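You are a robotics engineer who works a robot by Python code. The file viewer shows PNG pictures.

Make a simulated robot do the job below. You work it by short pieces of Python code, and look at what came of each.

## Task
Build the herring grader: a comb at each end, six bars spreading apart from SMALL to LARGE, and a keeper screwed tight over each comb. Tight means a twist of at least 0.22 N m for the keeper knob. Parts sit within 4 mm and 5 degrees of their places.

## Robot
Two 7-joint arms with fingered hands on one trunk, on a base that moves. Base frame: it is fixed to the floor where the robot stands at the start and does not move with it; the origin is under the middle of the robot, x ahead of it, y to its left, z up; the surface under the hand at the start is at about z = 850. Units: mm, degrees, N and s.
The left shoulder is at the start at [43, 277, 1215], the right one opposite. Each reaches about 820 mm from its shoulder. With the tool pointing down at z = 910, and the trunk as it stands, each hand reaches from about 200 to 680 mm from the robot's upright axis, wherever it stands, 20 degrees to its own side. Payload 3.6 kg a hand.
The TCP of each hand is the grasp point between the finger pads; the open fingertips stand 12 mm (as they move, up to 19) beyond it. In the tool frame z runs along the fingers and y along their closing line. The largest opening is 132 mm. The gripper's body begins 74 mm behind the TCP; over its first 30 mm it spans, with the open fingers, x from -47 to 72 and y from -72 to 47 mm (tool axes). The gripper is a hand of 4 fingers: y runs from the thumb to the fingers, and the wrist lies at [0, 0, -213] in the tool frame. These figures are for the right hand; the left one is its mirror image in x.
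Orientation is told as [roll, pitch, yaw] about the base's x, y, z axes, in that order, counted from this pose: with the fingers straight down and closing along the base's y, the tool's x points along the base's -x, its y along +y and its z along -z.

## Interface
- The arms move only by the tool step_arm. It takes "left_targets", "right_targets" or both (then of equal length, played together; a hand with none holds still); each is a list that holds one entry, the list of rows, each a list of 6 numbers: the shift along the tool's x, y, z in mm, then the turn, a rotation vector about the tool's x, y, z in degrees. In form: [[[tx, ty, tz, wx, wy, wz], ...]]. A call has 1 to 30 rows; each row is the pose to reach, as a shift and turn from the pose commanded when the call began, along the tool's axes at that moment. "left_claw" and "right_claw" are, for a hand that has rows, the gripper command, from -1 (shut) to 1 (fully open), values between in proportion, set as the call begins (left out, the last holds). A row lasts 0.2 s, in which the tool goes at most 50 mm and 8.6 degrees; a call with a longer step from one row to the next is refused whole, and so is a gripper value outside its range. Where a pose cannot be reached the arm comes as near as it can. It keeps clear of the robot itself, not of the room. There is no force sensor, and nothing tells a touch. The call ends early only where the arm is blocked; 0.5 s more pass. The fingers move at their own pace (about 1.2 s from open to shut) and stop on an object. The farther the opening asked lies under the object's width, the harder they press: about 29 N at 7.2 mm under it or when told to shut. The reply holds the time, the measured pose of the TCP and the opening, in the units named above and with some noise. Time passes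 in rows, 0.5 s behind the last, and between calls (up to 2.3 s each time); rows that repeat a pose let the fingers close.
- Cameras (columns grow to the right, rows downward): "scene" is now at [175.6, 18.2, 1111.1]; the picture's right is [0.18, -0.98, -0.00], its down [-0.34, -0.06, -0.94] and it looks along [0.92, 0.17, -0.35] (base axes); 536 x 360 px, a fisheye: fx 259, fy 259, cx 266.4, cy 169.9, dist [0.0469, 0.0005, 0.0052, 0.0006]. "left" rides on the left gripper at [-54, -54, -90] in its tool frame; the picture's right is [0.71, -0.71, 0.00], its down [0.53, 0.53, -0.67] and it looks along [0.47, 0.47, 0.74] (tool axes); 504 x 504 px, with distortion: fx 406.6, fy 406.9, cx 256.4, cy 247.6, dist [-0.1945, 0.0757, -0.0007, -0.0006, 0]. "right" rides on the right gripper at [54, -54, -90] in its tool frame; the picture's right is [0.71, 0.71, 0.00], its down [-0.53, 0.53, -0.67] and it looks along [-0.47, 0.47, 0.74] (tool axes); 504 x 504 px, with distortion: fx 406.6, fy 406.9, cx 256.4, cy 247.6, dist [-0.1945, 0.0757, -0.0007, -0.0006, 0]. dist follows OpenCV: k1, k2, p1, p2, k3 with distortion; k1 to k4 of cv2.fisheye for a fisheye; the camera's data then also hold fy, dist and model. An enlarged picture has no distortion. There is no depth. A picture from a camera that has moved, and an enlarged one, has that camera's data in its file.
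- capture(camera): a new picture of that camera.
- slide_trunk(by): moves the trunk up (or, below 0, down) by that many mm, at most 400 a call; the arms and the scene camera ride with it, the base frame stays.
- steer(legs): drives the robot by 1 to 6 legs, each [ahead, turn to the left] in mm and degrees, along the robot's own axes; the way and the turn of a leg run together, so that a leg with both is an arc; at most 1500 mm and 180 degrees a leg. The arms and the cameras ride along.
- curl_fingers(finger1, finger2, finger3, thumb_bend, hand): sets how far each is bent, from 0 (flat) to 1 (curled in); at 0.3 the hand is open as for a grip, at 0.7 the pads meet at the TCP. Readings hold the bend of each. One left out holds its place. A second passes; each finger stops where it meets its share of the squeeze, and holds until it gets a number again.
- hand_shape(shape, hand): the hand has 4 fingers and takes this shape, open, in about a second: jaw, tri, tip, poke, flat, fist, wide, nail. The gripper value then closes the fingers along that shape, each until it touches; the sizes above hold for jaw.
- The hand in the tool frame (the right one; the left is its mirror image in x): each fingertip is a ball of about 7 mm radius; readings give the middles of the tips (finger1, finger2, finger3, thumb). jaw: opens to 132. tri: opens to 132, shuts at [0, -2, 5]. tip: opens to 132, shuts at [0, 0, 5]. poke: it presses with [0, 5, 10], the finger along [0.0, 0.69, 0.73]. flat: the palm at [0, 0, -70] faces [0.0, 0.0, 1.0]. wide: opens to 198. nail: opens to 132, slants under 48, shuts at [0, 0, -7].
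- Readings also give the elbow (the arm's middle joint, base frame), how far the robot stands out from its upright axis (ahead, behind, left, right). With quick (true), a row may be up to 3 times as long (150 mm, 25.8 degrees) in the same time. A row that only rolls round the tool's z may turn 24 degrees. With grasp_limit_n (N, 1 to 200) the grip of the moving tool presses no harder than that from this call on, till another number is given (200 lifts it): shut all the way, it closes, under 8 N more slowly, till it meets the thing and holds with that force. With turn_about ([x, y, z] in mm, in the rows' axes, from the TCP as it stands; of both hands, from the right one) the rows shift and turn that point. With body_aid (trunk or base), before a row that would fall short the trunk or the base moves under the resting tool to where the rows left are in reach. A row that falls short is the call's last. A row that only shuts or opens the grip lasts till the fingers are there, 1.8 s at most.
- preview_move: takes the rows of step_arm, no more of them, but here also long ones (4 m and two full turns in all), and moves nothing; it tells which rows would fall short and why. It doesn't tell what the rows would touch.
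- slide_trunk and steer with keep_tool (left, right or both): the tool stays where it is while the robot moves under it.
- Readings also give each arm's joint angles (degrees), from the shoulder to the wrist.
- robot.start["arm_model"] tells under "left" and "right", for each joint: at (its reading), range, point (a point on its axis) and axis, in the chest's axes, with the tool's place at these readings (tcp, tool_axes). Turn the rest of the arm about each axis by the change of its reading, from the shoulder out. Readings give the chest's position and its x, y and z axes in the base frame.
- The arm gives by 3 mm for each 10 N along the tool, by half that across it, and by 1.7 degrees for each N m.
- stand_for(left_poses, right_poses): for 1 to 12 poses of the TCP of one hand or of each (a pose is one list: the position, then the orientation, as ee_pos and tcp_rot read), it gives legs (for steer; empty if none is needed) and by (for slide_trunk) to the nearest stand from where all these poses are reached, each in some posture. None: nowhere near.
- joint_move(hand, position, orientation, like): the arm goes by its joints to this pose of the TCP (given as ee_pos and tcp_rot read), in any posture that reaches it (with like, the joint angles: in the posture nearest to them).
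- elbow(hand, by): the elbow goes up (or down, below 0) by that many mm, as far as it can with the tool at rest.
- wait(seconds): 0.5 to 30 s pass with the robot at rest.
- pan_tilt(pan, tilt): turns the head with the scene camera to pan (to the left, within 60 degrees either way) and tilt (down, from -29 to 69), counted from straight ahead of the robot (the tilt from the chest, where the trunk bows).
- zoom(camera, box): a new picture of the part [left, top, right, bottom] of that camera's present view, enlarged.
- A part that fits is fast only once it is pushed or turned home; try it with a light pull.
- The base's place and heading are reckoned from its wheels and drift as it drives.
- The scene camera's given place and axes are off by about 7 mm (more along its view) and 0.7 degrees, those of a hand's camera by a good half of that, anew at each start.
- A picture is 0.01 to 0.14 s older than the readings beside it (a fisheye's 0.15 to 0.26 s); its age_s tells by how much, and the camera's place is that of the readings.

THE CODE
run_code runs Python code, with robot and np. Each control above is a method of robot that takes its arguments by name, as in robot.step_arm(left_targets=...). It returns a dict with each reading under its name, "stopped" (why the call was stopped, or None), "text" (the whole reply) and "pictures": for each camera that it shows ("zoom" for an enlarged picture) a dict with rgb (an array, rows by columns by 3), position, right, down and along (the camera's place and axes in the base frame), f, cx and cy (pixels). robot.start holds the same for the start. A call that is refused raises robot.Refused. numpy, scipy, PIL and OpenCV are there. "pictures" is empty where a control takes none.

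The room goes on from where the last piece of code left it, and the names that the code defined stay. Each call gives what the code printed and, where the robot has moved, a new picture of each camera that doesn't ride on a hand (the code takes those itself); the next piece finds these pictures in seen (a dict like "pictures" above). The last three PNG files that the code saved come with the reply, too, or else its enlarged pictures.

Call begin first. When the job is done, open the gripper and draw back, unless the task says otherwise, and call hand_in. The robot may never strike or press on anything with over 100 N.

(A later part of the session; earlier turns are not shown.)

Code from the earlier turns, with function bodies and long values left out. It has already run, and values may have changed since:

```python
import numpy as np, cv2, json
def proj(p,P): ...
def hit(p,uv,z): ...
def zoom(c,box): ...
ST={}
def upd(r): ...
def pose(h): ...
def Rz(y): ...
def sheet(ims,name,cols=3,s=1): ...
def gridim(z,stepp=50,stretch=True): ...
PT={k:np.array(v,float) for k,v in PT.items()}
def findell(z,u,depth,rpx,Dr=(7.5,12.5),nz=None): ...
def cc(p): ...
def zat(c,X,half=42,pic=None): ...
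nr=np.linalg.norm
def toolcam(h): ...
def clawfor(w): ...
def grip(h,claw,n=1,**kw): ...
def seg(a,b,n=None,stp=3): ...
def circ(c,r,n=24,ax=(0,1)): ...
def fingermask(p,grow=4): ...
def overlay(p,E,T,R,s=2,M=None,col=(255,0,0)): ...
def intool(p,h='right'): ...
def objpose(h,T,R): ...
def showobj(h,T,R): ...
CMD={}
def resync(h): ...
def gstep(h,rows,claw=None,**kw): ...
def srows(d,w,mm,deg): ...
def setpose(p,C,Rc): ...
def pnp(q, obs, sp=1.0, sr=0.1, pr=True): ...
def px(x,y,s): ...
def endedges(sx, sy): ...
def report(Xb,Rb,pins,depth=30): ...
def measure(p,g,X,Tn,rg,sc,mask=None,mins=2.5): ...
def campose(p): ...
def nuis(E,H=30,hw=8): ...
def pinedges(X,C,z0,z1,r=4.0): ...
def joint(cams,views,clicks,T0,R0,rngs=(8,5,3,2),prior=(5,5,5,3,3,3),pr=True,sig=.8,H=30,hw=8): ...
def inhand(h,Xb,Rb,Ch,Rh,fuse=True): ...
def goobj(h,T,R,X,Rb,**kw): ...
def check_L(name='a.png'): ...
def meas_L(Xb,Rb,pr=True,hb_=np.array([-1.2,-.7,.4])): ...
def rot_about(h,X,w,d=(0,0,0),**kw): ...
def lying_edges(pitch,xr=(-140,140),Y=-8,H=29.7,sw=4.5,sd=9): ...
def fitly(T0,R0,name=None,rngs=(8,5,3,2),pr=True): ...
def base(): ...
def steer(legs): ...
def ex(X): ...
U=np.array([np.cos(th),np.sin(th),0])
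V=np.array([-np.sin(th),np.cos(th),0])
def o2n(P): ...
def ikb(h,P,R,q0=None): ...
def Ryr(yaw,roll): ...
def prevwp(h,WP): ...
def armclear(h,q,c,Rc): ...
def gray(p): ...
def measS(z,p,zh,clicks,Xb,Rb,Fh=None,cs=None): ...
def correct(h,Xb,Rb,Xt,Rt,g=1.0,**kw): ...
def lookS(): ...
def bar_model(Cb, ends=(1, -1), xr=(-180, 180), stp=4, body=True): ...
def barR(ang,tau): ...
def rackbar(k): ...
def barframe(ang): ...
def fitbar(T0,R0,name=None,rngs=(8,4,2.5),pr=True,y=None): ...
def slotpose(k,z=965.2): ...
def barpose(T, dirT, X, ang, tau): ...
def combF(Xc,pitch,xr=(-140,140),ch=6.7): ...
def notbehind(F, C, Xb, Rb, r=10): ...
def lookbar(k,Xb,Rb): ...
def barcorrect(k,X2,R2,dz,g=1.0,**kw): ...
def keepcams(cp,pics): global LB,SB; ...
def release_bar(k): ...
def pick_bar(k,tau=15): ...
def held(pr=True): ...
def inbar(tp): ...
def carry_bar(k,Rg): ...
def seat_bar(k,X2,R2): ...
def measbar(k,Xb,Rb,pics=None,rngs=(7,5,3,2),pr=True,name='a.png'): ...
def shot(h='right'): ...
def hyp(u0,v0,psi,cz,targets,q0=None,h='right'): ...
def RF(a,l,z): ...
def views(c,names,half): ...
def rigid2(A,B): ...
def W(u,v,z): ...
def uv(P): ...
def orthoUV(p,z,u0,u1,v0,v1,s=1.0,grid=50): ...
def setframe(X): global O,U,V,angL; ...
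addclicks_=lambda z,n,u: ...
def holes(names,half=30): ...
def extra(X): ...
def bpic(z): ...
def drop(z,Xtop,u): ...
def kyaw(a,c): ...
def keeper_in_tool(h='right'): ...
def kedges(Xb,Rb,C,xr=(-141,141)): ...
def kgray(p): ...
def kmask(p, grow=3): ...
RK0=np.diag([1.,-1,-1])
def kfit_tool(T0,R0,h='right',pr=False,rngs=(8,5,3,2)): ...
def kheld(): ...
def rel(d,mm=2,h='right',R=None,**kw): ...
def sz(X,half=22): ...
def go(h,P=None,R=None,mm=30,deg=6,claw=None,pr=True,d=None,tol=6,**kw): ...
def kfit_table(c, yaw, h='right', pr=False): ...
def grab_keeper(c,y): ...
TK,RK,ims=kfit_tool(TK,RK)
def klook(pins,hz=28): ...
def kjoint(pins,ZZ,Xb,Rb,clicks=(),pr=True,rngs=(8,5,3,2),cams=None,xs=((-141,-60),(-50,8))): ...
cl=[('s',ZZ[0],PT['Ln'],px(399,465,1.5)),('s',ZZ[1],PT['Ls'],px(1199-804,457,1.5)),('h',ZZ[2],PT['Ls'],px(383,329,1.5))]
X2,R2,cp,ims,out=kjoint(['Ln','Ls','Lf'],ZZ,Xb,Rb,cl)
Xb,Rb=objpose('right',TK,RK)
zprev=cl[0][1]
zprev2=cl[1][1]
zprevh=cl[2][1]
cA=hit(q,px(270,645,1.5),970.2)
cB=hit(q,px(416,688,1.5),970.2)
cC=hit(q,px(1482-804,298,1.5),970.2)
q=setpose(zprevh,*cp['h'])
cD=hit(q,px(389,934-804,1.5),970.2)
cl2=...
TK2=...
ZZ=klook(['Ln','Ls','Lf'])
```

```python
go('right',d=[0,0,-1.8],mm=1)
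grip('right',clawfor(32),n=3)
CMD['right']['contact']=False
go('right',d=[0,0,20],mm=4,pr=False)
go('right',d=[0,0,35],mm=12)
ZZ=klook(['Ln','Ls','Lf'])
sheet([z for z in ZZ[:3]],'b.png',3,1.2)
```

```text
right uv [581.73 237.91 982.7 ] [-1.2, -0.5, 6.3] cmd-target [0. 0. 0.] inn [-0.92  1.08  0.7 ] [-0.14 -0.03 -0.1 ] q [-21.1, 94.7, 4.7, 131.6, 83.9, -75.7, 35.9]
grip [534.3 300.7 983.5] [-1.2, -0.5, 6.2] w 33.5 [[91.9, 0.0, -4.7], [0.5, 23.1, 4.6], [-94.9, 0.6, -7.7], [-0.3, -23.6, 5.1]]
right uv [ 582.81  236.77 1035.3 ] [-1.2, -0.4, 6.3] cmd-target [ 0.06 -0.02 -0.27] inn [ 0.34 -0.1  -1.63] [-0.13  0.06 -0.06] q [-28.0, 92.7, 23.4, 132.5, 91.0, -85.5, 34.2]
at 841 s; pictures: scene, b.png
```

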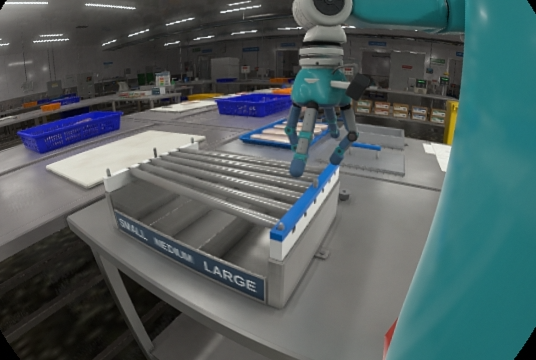

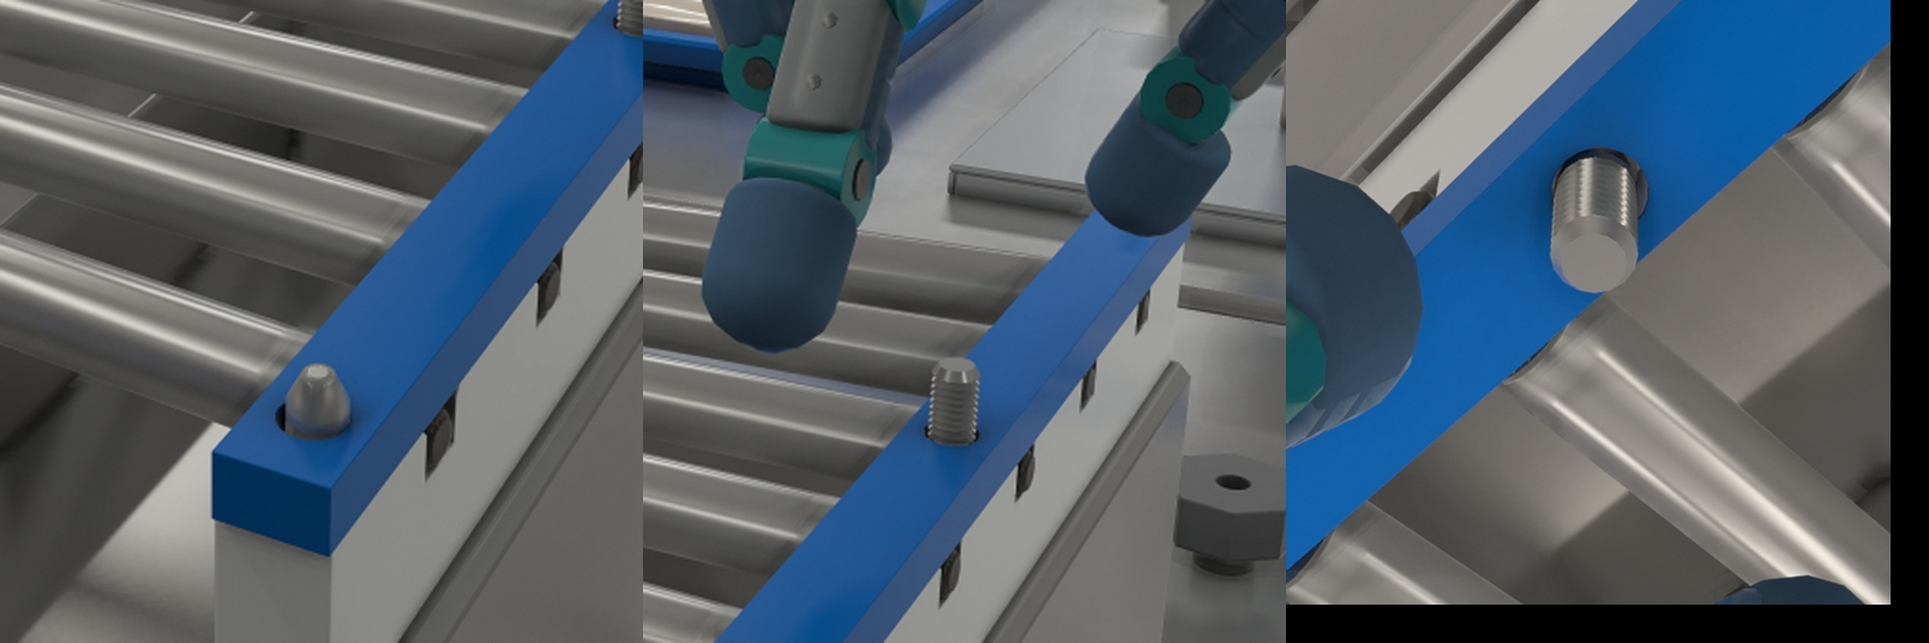

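```python
yN=86.1
prevwp('right',[(W(700,228,1050),Rz(45)),(PT['N1']+[0,0,170],Rz(yN)),(PT['N1']+[0,0,0],Rz(yN))])
go('right',W(700,228,1055),Rz(45),mm=25,pr=False,claw=clawfor(54))
go('right',PT['N1']+[0,0,170],Rz(yN),mm=25,pr=False)
go('right',PT['N1']+[0,0,80],mm=15,pr=False)
s1=sz(W(770,228,960),40)
go('right',PT['N1']+[0,0,30],mm=10)
p=shot();z=zat('right',PT['N1'],100,cc(p))
sheet([s1,p,z],'a.png',3,1.2)
```

```text
every row is in reach
right fingertips at the last pose, as now bent (base frame): [[752.0, 229.0, 878.0], [735.0, 320.0, 869.0], [764.0, 413.0, 882.0], [781.0, 317.0, 869.0]]
right uv [806.57 229.39 903.6 ] [0.2, 0.0, 86.0] cmd-target [-0.05  0.31  0.05] inn [-0.2   1.35  0.21] [ 0.06  0.11 -0.06] q [-21.4, 75.7, 10.3, 85.9, 78.4, -78.5, -94.2]
at 849 s; pictures: scene, a.png
```

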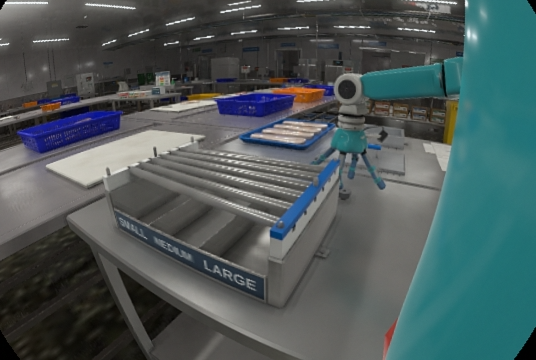

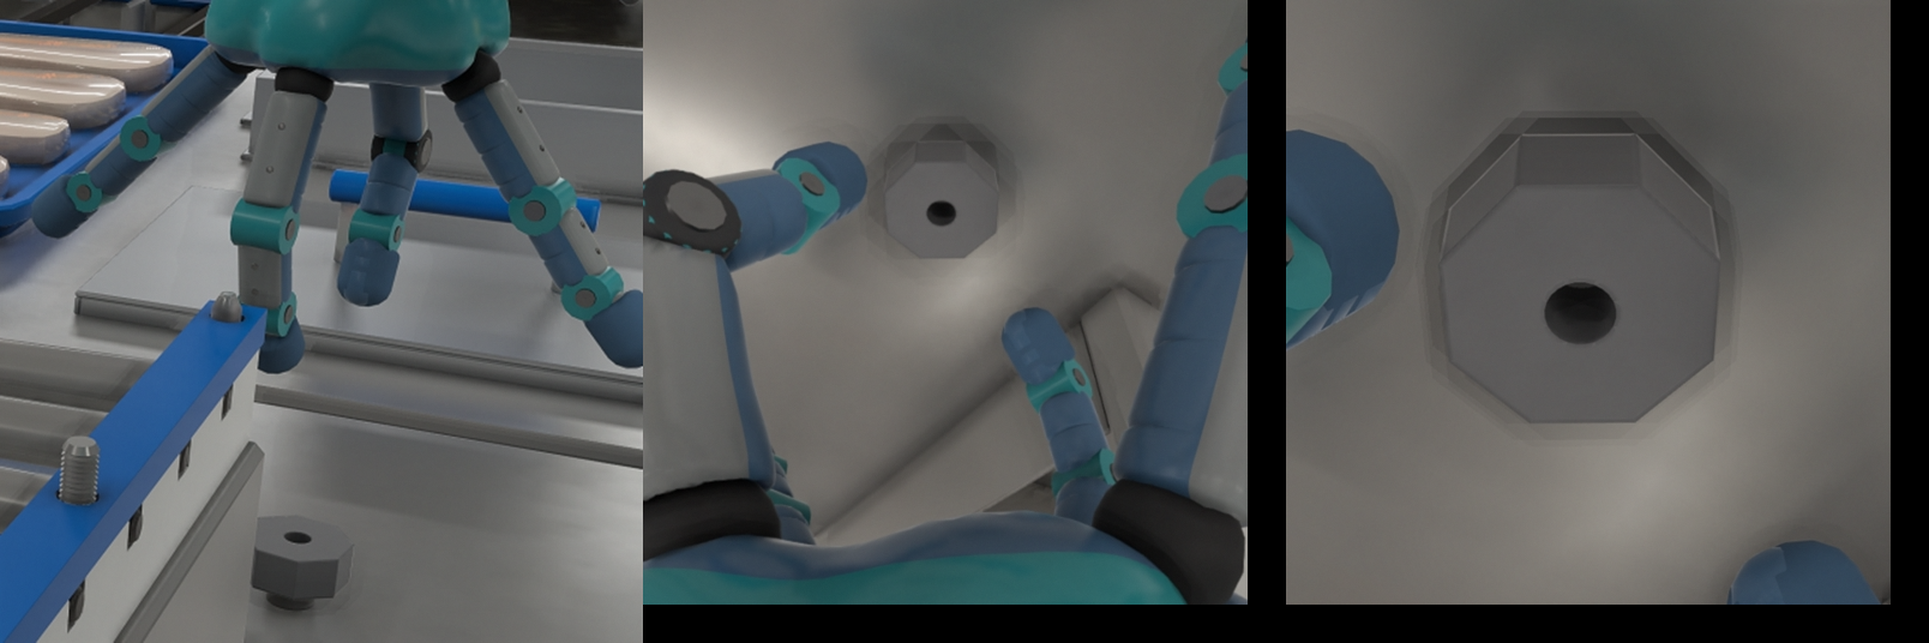

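```python
NR,NH=17.9,13.3
def nedges(Xb,Rb,C,boss=False):
    c=Rb.T@(np.asarray(C)-Xb);a=np.radians(22.5+45*np.arange(9));K=np.c_[NR*np.cos(a),NR*np.sin(a),0*a];E=[circ([0,0,0],4.4,28)];vis=[]
    for i in range(8):
        A,Bv=K[i],K[i+1];t=(Bv-A)/nr(Bv-A);E.append(seg(A+1.5*t,Bv-1.5*t,stp=1.2));n=(A+Bv)/nr(A+Bv);v=n@(c-(A+Bv)/2)/nr(c)>.05;vis.append(v)
        if v: E.append(seg(A+1.5*t-[0,0,NH],Bv-1.5*t-[0,0,NH],stp=1.2))
    for i in range(8):
        if vis[i]!=vis[i-1]: E.append(seg(K[i]-[0,0,1.5],K[i]-[0,0,NH-1.5],stp=1.2))
    return np.vstack(E)
def nview(z,cam,sc,Xb,Rb,C,s=1.2):
    E=nedges(Xb,Rb,C);return dict(p=z,cam=cam,sc=sc,E=E,D=np.zeros((len(E),4,3)),mask=fingermask(z,5),s=s)
def nfit_tool(T0,R0,h='right',pr=False,prior=(3,3,3,3,3,5),rngs=(8,5,3,2)):
    p=shot(h);q=intool(p,h);u=proj(q,T0+[0,0,4]);z=zoom(h,[u[0]-95,u[1]-95,u[0]+95,u[1]+95]);z['cam']=h;C,Rc=toolcam(h)
    T,R,cp,ims=joint({'h':(C,Rc,.001,.0001)},[nview(intool(z,h),'h',2.6,T0,R0,C)],[],T0,R0,rngs=rngs,prior=prior,pr=pr)
    print('knob in tool',T,'tilt',np.degrees(-R[:2,2]),'yaw',np.degrees(np.arctan2(R[1,0],R[0,0])));return T,R,ims
TN,RN,ims=nfit_tool(np.array([0,0,30.]),RK0,pr=True,prior=(3,3,1,.3,.3,5))
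go('right',d=pose('right')[1]@np.array([TN[0],TN[1],0])+[0,0,-18],mm=5)
TN,RN,ims2=nfit_tool(np.array([0,0,12.]),RK0,pr=True,prior=(3,3,1,.3,.3,5))
sheet(ims+ims2,'a.png',2)
```

```text
['hE n126 0.35'] clk []
 obj dx [ 0.98  1.95  1.27 -0.02  0.05  0.27] sd [0.05 0.06 0.13 0.18 0.19 0.35]
 cam h [-0.  0.  0.  0.  0. -0.]
 nuis [0. 0. 0. 0. 0.]
knob in tool [ 0.98 -1.95 28.73] tilt [-0.05  0.02] yaw -0.2693558858343543
right uv [809.19 228.47 884.7 ] [0.2, 0.1, 86.0] cmd-target [ 0.13  0.3  -0.14] inn [ 0.67  1.55 -0.73] [-0.05  0.1  -0.05] q [-19.7, 74.0, 7.8, 83.6, 77.0, -77.0, -95.5]
['hE n128 0.50'] clk []
 obj dx [-0.01 -1.46  1.77  0.3   0.05  0.08] sd [0.06 0.06 0.11 0.17 0.19 0.34]
 cam h [ 0. -0.  0. -0.  0.  0.]
 nuis [0. 0. 0. 0. 0.]
knob in tool [-0.01  1.46 10.23] tilt [-0.05 -0.3 ] yaw -0.08032574733039258
at 851 s; pictures: scene, a.png
```

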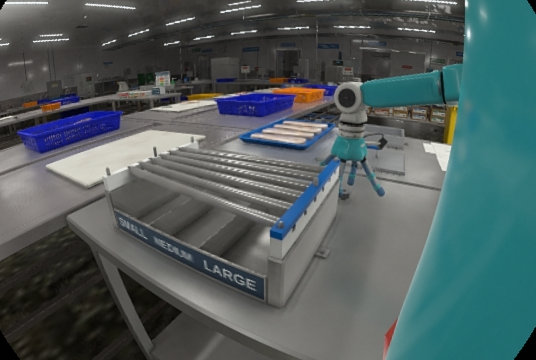

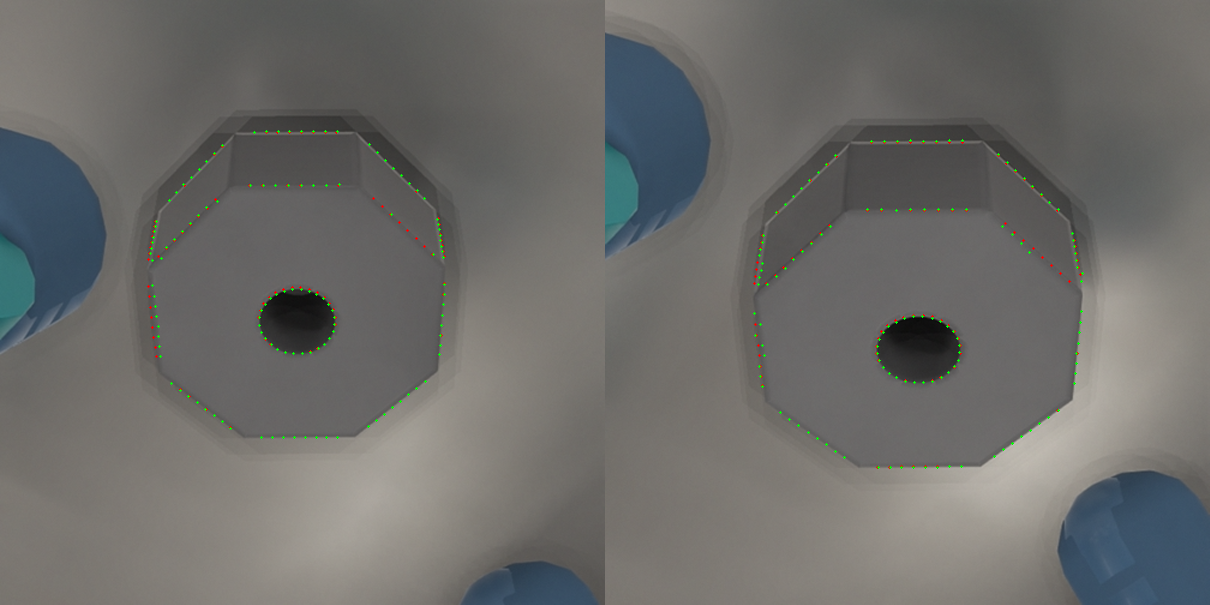

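```python
c=CMD['right'];go('right',np.r_[(c['P']+c['R']@[-.3,.7,0])[:2],871.8],mm=2.5)
TN,RN,ims0=nfit_tool(np.array([0,.5,-2.]),RK0,prior=(3,3,2,.3,.3,5))
grip('right',-1,grasp_limit_n=15);upd(robot.wait(seconds=1.5));print(ST['right_fingertips'],ST['right_gripper_width'])
TN,RN,ims1=nfit_tool(TN,RN)
go('right',d=[0,0,8],mm=2);upd(robot.wait(seconds=2));print(ST['right_fingertips'],ST['right_gripper_width'])
TN,RN,ims2=nfit_tool(TN,RN)
sheet(ims1+ims2+[sz(PT['N1'],20)],'a.png',3)
```

```text
right uv [809.05 227.28 870.5 ] [0.2, 0.1, 86.0] cmd-target [ 0.2  -0.05 -0.22] inn [ 1.22 -0.29 -1.3 ] [-0.04  0.08 -0.04] q [-18.4, 72.7, 6.0, 82.7, 75.7, -76.1, -95.6]
knob in tool [-0.32  0.11 -2.42] tilt [-0.35  0.34] yaw 0.13998695073820122
grip [760.8 317.6 870.6] [0.2, 0.1, 86.0] w 31.8 [[88.1, -0.8, -3.0], [0.1, 19.8, 4.0], [-86.1, -0.1, -1.9], [-0.2, -21.9, 3.2]]
[[75.5, 0.4, 4.0], [0.1, 19.8, 4.0], [-76.1, 0.1, 4.1], [-0.1, -21.5, 4.3]] 31.8
knob in tool [ 0.17 -2.26 -4.16] tilt [0.63 1.02] yaw -0.3793754844274723
right uv [808.05 227.4  879.6 ] [0.2, 0.1, 85.9] cmd-target [ 0.   -0.04  0.  ] inn [ 0.01 -0.24  0.02] [-0.04  0.07 -0.14] q [-19.3, 73.5, 7.1, 83.6, 76.5, -76.7, -95.3]
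[[75.5, 0.4, 4.0], [0.1, 19.8, 4.0], [-76.1, 0.1, 4.1], [-0.1, -21.5, 4.3]] 31.8
knob in tool [-0.21 -1.91 -3.56] tilt [0.02 1.19] yaw -0.35824157908404053
at 860 s; pictures: scene, a.png
```

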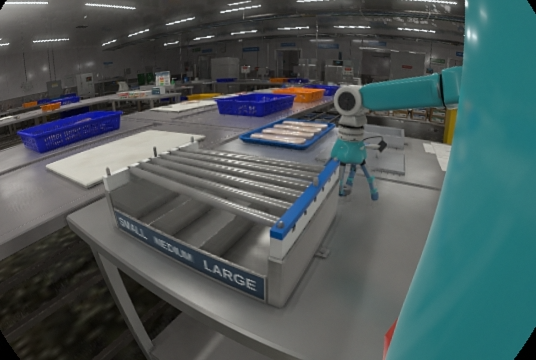

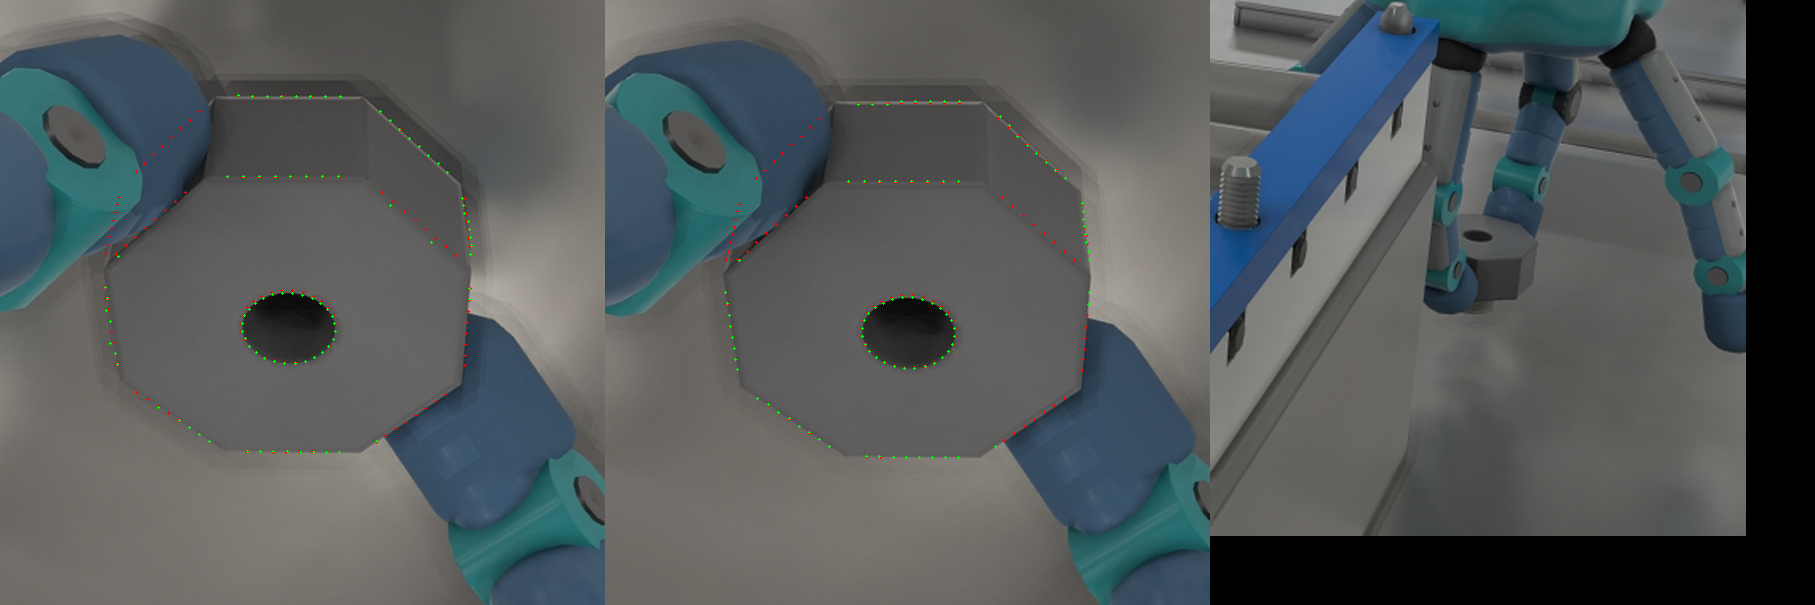

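```python
def nheld():
    tp=np.array(ST['right_fingertips']);ok=tp[1,1]-tp[3,1]>38;print('held',ok,tp.tolist());return ok
prevwp('right',[(PT['N1']+[0,0,180],Rz(86)),(W(700,228,1055),Rz(130)),(PT['Ls']+[0,0,60],Rz(180)),(PT['Ls']+[0,0,10],Rz(180)),(PT['Ls']+[0,0,10],Rz(90)),(PT['Ls']+[0,0,10],Rz(0)),(PT['Ls']+[0,0,10],Rz(-110))])
go('right',d=8*U+[0,0,180],mm=15,pr=False);assert nheld()
go('right',PT['Ls']+[0,0,62],Rz(180),mm=15,deg=6);assert nheld()
TN,RN,ims=nfit_tool(TN,RN)
NT=23.4
go('right',PT['Ls']+[0,0,NT+9]-Rz(180)@TN,Rz(180),mm=6)
ps=shot('scene');ph=shot()
ZN=[zat('scene',PT['Ls']+[0,0,10],14,cc(ps)),zat('right',PT['Ls']+[0,0,12],120,cc(ph)),ph]
sheet([gridim(z) for z in ZN[:2]],'a.png',2,1.7)
```

```text
right hand would fall short: row 7 (row 7: joint 7 at its end (1 is at the shoulder); short by 2.0 mm and 35.0 degrees; another posture of the arm reaches the last pose; with body_aid the robot looks for a place from which the rows are in reach)
right fingertips at the last pose, as now bent (base frame): [[560.0, 372.0, 998.0], [552.0, 294.0, 998.0], [508.0, 229.0, 998.0], [514.0, 308.0, 998.0]]
held True [[75.5, 0.4, 4.0], [0.1, 20.1, 5.4], [-75.5, 0.2, 4.3], [-0.1, -21.5, 4.3]]
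right uv [ 579.74  237.24 1054.8 ] [-0.2, -0.2, -180.0] cmd-target [-1.27 -0.44  0.21] inn [-2.27 -0.79  0.37] [ 0.2  0.2 -0. ] q [-30.8, 92.0, 31.3, 133.0, 94.1, -88.1, -139.8]
held True [[75.5, 0.4, 4.0], [0.1, 20.1, 5.4], [-75.5, 0.2, 4.3], [-0.1, -21.5, 4.3]]
knob in tool [-0.5  -0.96 -3.23] tilt [ 0.22 -1.24] yaw -0.22328109082970637
right uv [ 582.45  234.6  1019.9 ] [0.0, 0.2, -180.0] cmd-target [ 0.08 -0.78 -0.62] inn [ 0.23 -2.13 -1.69] [ 0.  -0.2  0. ] q [-31.2, 92.6, 23.7, 133.2, 88.9, -82.3, -139.5]
at 869 s; pictures: scene, a.png
```

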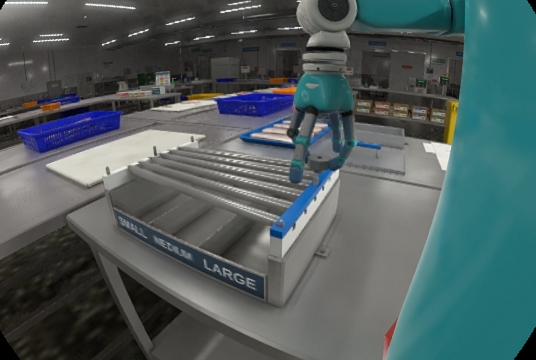

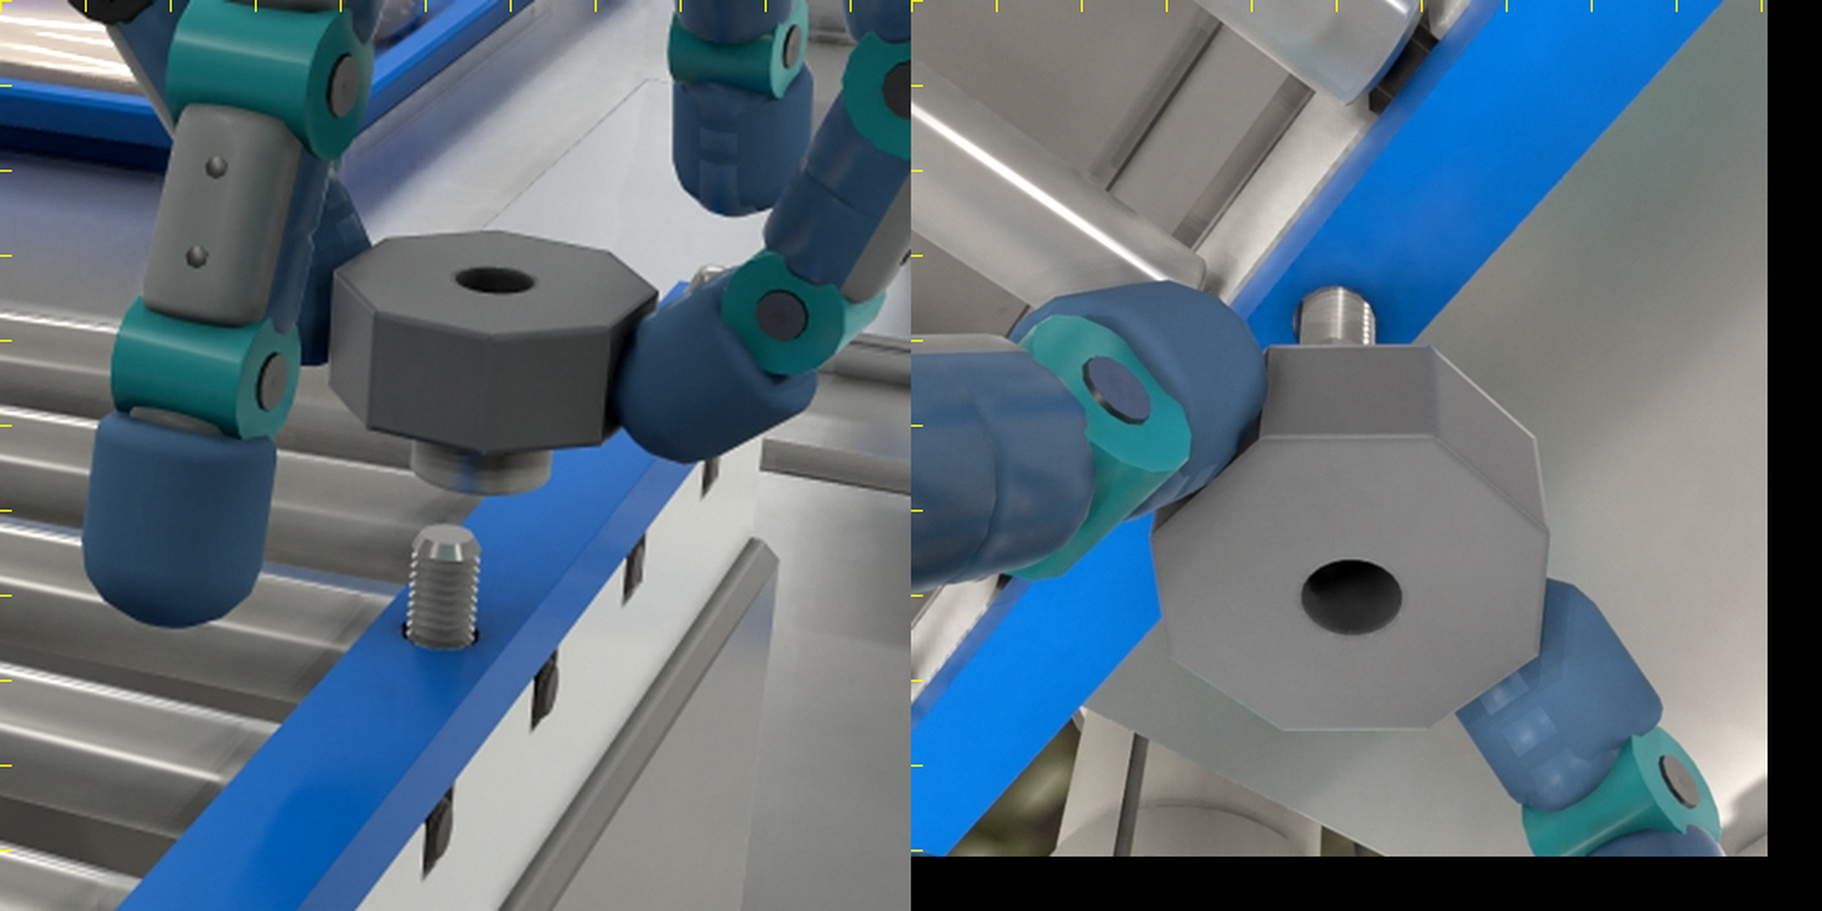

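```python
def njoint(stud,ZN,Xb,Rb,clicks,pr=True,rngs=(10,6,3,2)):
    cams={'s':(*campose(shot('scene')),1.0,.1),'h':(*campose(ZN[2]),.8,.08)}
    vs=[nview(ZN[0],'s',4,Xb,Rb,cams['s'][0],1.5),nview(ZN[1],'h',2.1,Xb,Rb,cams['h'][0],1.5)]
    X,R,cp,ims=joint(cams,vs,clicks,Xb,Rb,rngs=rngs,prior=(3,3,3,2,2,2),pr=pr)
    d=X-NT*R[:,2]-PT[stud];print('boss bottom - stud top (u,v,z)',np.array([d@U,d@V,d[2]]),'tilt u,v',np.degrees([R[:,2]@U,R[:,2]@V]));return X,R,cp,ims
def ringpt(stud,p):
    d=campose(p)[0]-PT[stud];d[2]=0;return np.r_[(PT[stud]+4.65*d/nr(d))[:2],980.2]
Xb,Rb=objpose('right',TN,RN)
cl=[('s',ZN[0],PT['Ls'],px(446,533,1.7)),('h',ZN[1],ringpt('Ls',ZN[2]),px(426.5,287,1.7))]
X2,R2,cp,ims=njoint('Ls',ZN,Xb,Rb,cl)
q=setpose(ZN[0],*cp['s'])
Bo=circ([0,0,-NT],8,24);ims[0]=overlay(dict(q,rgb=cv2.resize(ims[0],q['rgb'].shape[1::-1],interpolation=cv2.INTER_AREA)),Bo,X2,R2,1.5,col=(255,255,0))
sheet(ims,'a.png',2)
```

```text
['sE n101 0.29', 'hE n76 0.78'] clk [ 2.02 -0.29 -1.51 -0.87]
 obj dx [ 0.24 -0.69  0.67 -0.97 -0.03  3.29] sd [0.14 0.12 0.14 0.24 0.2  0.51]
 cam s [ 1.6   0.83 -0.82 -0.07  0.    0.01]
 cam h [ 0.92 -0.5   0.4   0.05 -0.01  0.01]
 nuis [0. 0. 0. 0. 0. 0. 0. 0. 0. 0.]
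boss bottom - stud top (u,v,z) [ 0.33 -2.78  7.96] tilt u,v [-0.51 -0.21]
at 869 s; pictures: a.png
```

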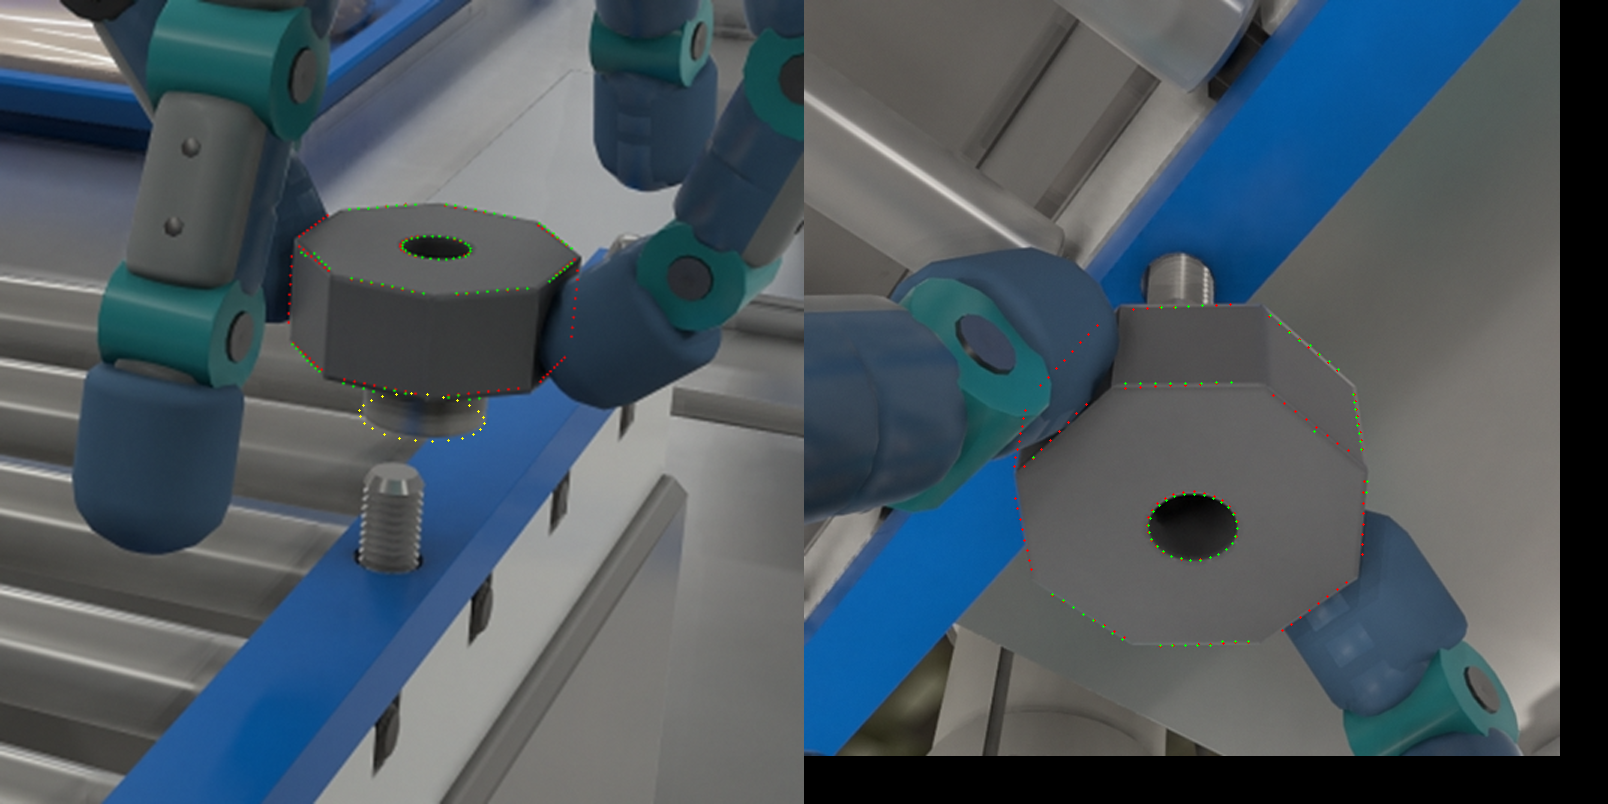

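```python
NT=23.0
go('right',d=-.3*U+2.6*V+[0,0,-3],mm=1.5)
def nlook(stud):
    ps=shot('scene');ph=shot()
    return [zat('scene',PT[stud]+[0,0,10],14,cc(ps)),zat('right',PT[stud]+[0,0,12],120,cc(ph)),ph]
ZN=nlook('Ls')
sheet([gridim(z) for z in ZN[:2]],'a.png',2,1.7)
```

```text
right uv [ 582.99  237.46 1018.3 ] [0.0, 0.2, -180.0] cmd-target [ 0.26 -0.27  0.09] inn [ 0.95 -1.    0.32] [ 0.   -0.15  0.  ] q [-31.2, 94.0, 22.4, 132.7, 88.9, -80.5, -139.5]
at 871 s; pictures: scene, a.png
```

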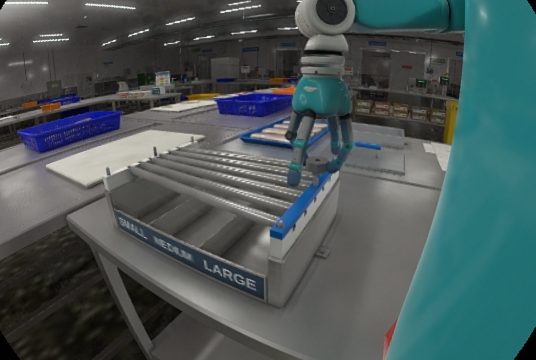

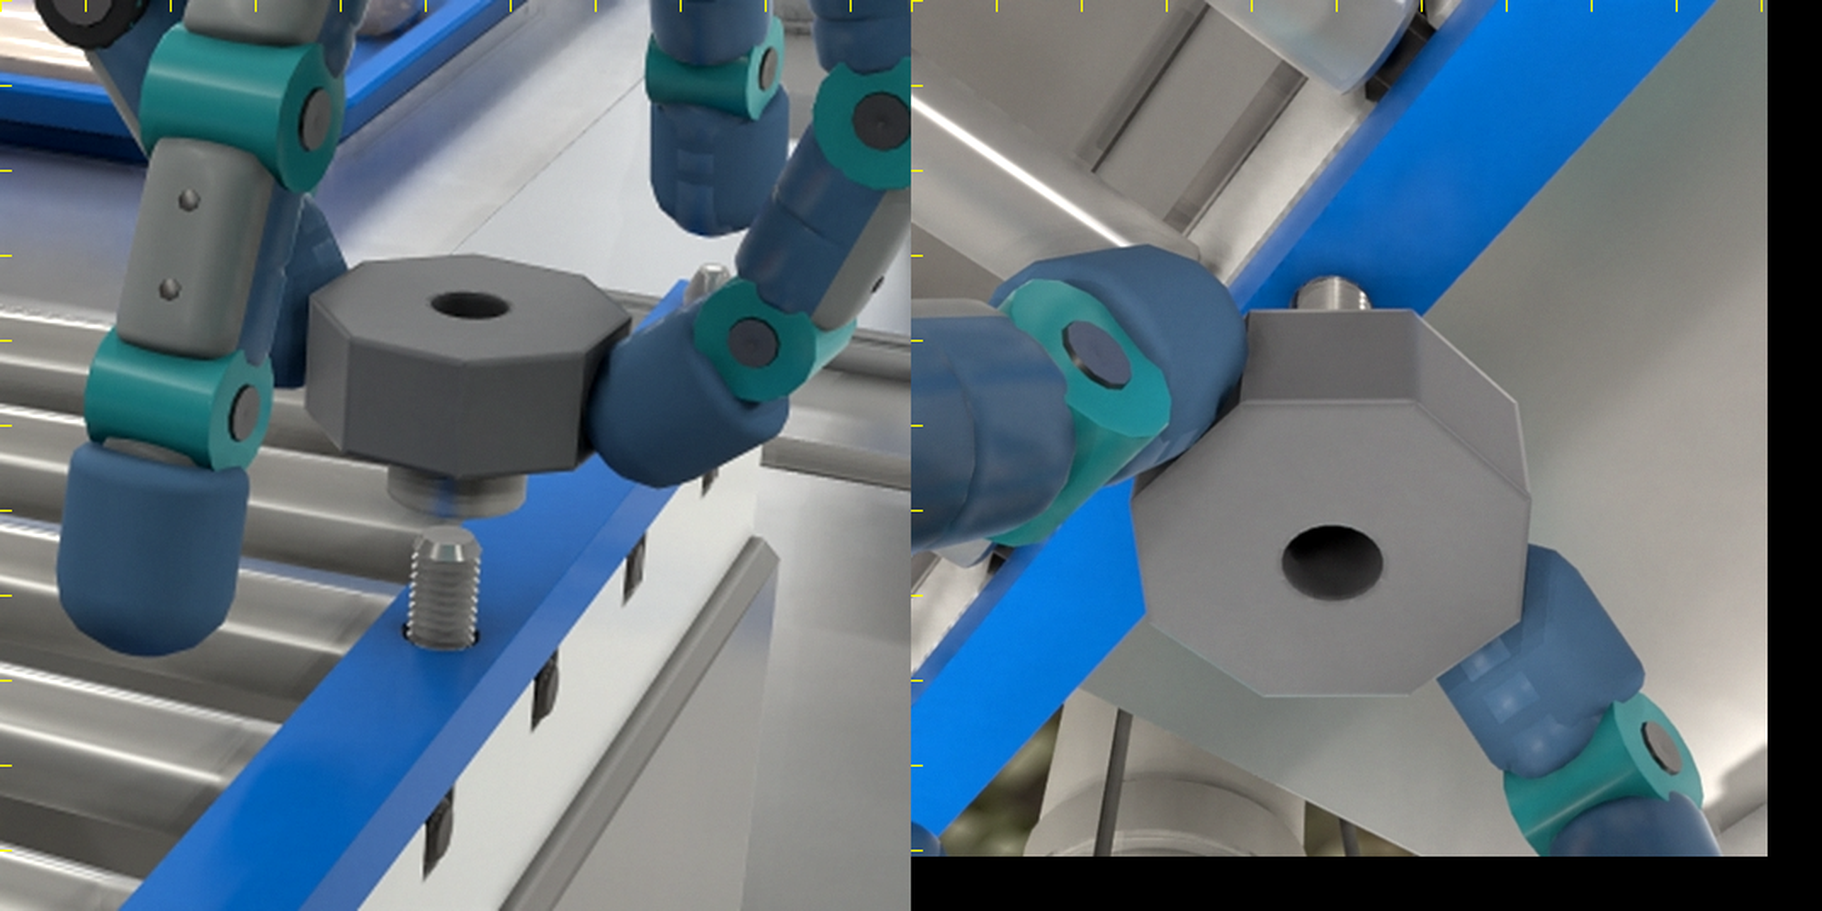

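```python
Xb,Rb=objpose('right',TN,RN)
cl=[('s',ZN[0],PT['Ls'],px(446,533,1.7)),('h',ZN[1],ringpt('Ls',ZN[2]),px(421.5,276,1.7))]
X2,R2,cp,ims=njoint('Ls',ZN,Xb,Rb,cl)
d=X2-NT*R2[:,2]-PT['Ls']
CMD['right']['contact']=True
go('right',d=np.r_[-.8*d[:2],-d[2]+1],mm=1)
ZN1=nlook('Ls')
go('right',d=[0,0,-3.5],mm=.7)
ZN=nlook('Ls');TN2,RN2,_=nfit_tool(TN,RN)
sheet([gridim(z) for z in ZN1[:2]+ZN[:2]],'a.png',2,1.4)
```

```text
['sE n102 0.28', 'hE n73 0.82'] clk [ 0.69  0.31 -0.32 -0.33]
 obj dx [-0.29 -1.36 -0.87 -1.15 -0.19  1.58] sd [0.14 0.12 0.14 0.26 0.19 0.51]
 cam s [ 1.47  0.59 -0.63 -0.04  0.03 -0.  ]
 cam h [-0.12 -1.29 -1.46  0.02 -0.03  0.01]
 nuis [0. 0. 0. 0. 0. 0. 0. 0. 0. 0.]
boss bottom - stud top (u,v,z) [ 0.33 -0.58  5.21] tilt u,v [-0.63 -0.02]
right uv [ 583.11  238.55 1013.1 ] [0.0, 0.2, -180.0] cmd-target [0. 0. 0.] inn [ 1.   -0.06 -0.76] [ 0.   -0.12  0.  ] q [-30.4, 94.8, 20.4, 132.3, 88.5, -79.1, -139.3]
right uv [ 583.65  237.98 1009.1 ] [0.0, 0.2, -179.9] cmd-target [0. 0. 0.] inn [ 1.6  -0.56 -1.26] [ 0.   -0.12  0.1 ] q [-30.3, 94.9, 19.4, 132.5, 87.9, -78.3, -139.1]
knob in tool [ 0.03 -1.49 -3.94] tilt [ 0.41 -0.3 ] yaw -1.3898274536746429
at 874 s; pictures: scene, a.png
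```

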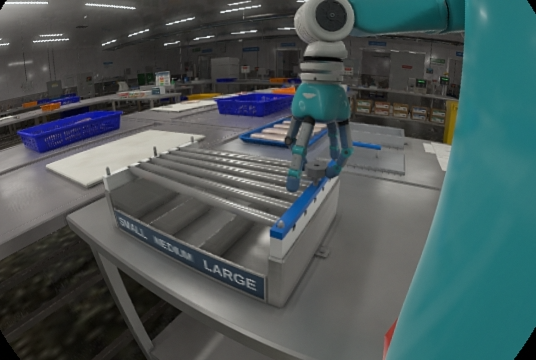

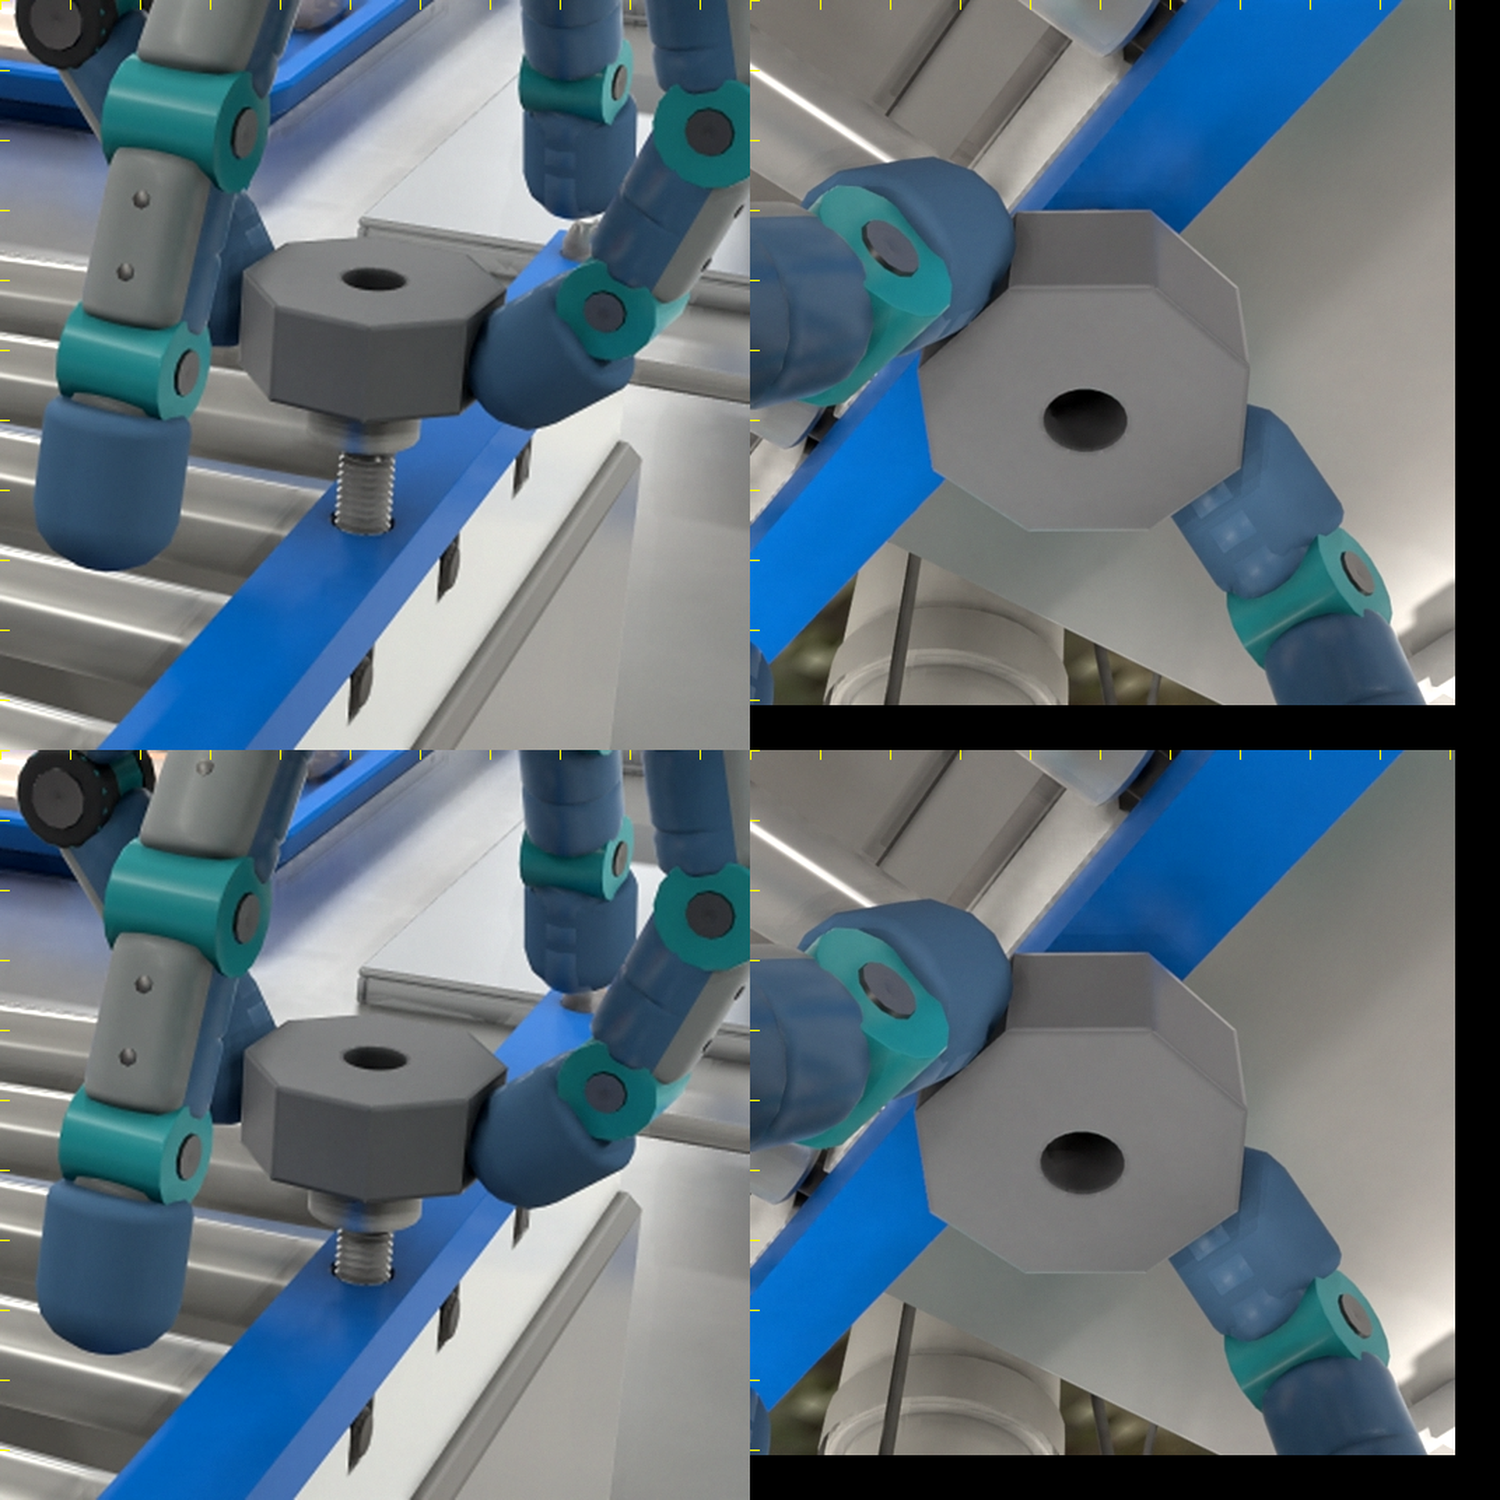

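```python
REF=dict(z=setpose(ZN[0],*campose(shot('scene'))))
def setref(z,stud,box,anchor_px):
    # box: a fixed patch; anchor: pixel of the keeper's middle hole centre (z=980.2)
    REF.update(z=z,box=box,a=np.array(anchor_px,float),stud=stud)
def gauge(pr=True,guess=None):
    stud=REF['stud'];ps=shot('scene');z=zat('scene',PT[stud]+[0,0,10],14,cc(ps));q=cc(z);x0,y0,x1,y1=REF['box']
    g=lambda p:np.asarray(p['rgb']).astype(np.float32).mean(2)
    m=cv2.matchTemplate(g(z),g(REF['z'])[y0:y1,x0:x1],cv2.TM_CCOEFF_NORMED);j,i=np.unravel_index(m.argmax(),m.shape)
    sub=lambda a,b,c:.5*(a-c)/(a-2*b+c)
    try: off=np.array([i+sub(*m[j,i-1:i+2])-x0,j+sub(*m[j-1:j+2,i])-y0])
    except Exception: off=np.zeros(2)
    A=np.r_[PT[stud][:2],980.2];corr_=REF['a']+off-proj(q,A)
    u0=proj(q,np.r_[PT[stud][:2],guess or 1008])+corr_;dep=(A-q['position'])@q['along']
    u,D=findell(z,u0,dep,45,Dr=(7.3,10.5));h=lat=None
    if u is not None:
        zs=np.arange(995,1030,.02);uu=proj(q,np.c_[np.tile(PT[stud][:2],(len(zs),1)),zs])+corr_;k=nr(uu-u,axis=1).argmin();h=zs[k];lat=(u-uu[k])[0]*dep/z['f']
    if pr: print('gauge match %.2f'%m.max(),'knob top',h and round(h,2),'gap to keeper',h and round(h-NT-980.2,2),'lateral',lat and round(lat,2))
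    return h,z
setref(ZN[0],'Ls',(235,380,400,530),px(363,1272-750,1.4))
h,z=gauge()
for i in range(2):
    go('right',d=[0,0,-1.5],mm=.5);h,z=gauge()
TN2,RN2,im=nfit_tool(TN,RN)
sheet([z]+im,'a.png',2,1.4)
```

```text
gauge match 1.00 knob top 1012.86 gap to keeper 9.66 lateral -0.51
right uv [ 582.4   238.43 1009.4 ] [0.0, 0.2, -180.0] cmd-target [0. 0. 0.] inn [ 0.3  -0.26  0.54] [ 0.   -0.12  0.  ] q [-30.1, 95.1, 19.0, 132.5, 87.9, -78.1, -138.9]
gauge match 1.00 knob top 1011.82 gap to keeper 8.62 lateral -0.82
right uv [ 583.84  237.86 1006.7 ] [0.0, 0.2, -180.0] cmd-target [0. 0. 0.] inn [ 1.8  -0.66 -0.66] [ 0.   -0.12  0.  ] q [-30.2, 95.0, 18.5, 132.3, 87.5, -77.7, -139.2]
gauge match 1.00 knob top 1009.26 gap to keeper 6.06 lateral -0.78
knob in tool [-0.66 -0.92 -2.89] tilt [-0.23  0.18] yaw -1.569575928477276
at 877 s; pictures: scene, a.png
```

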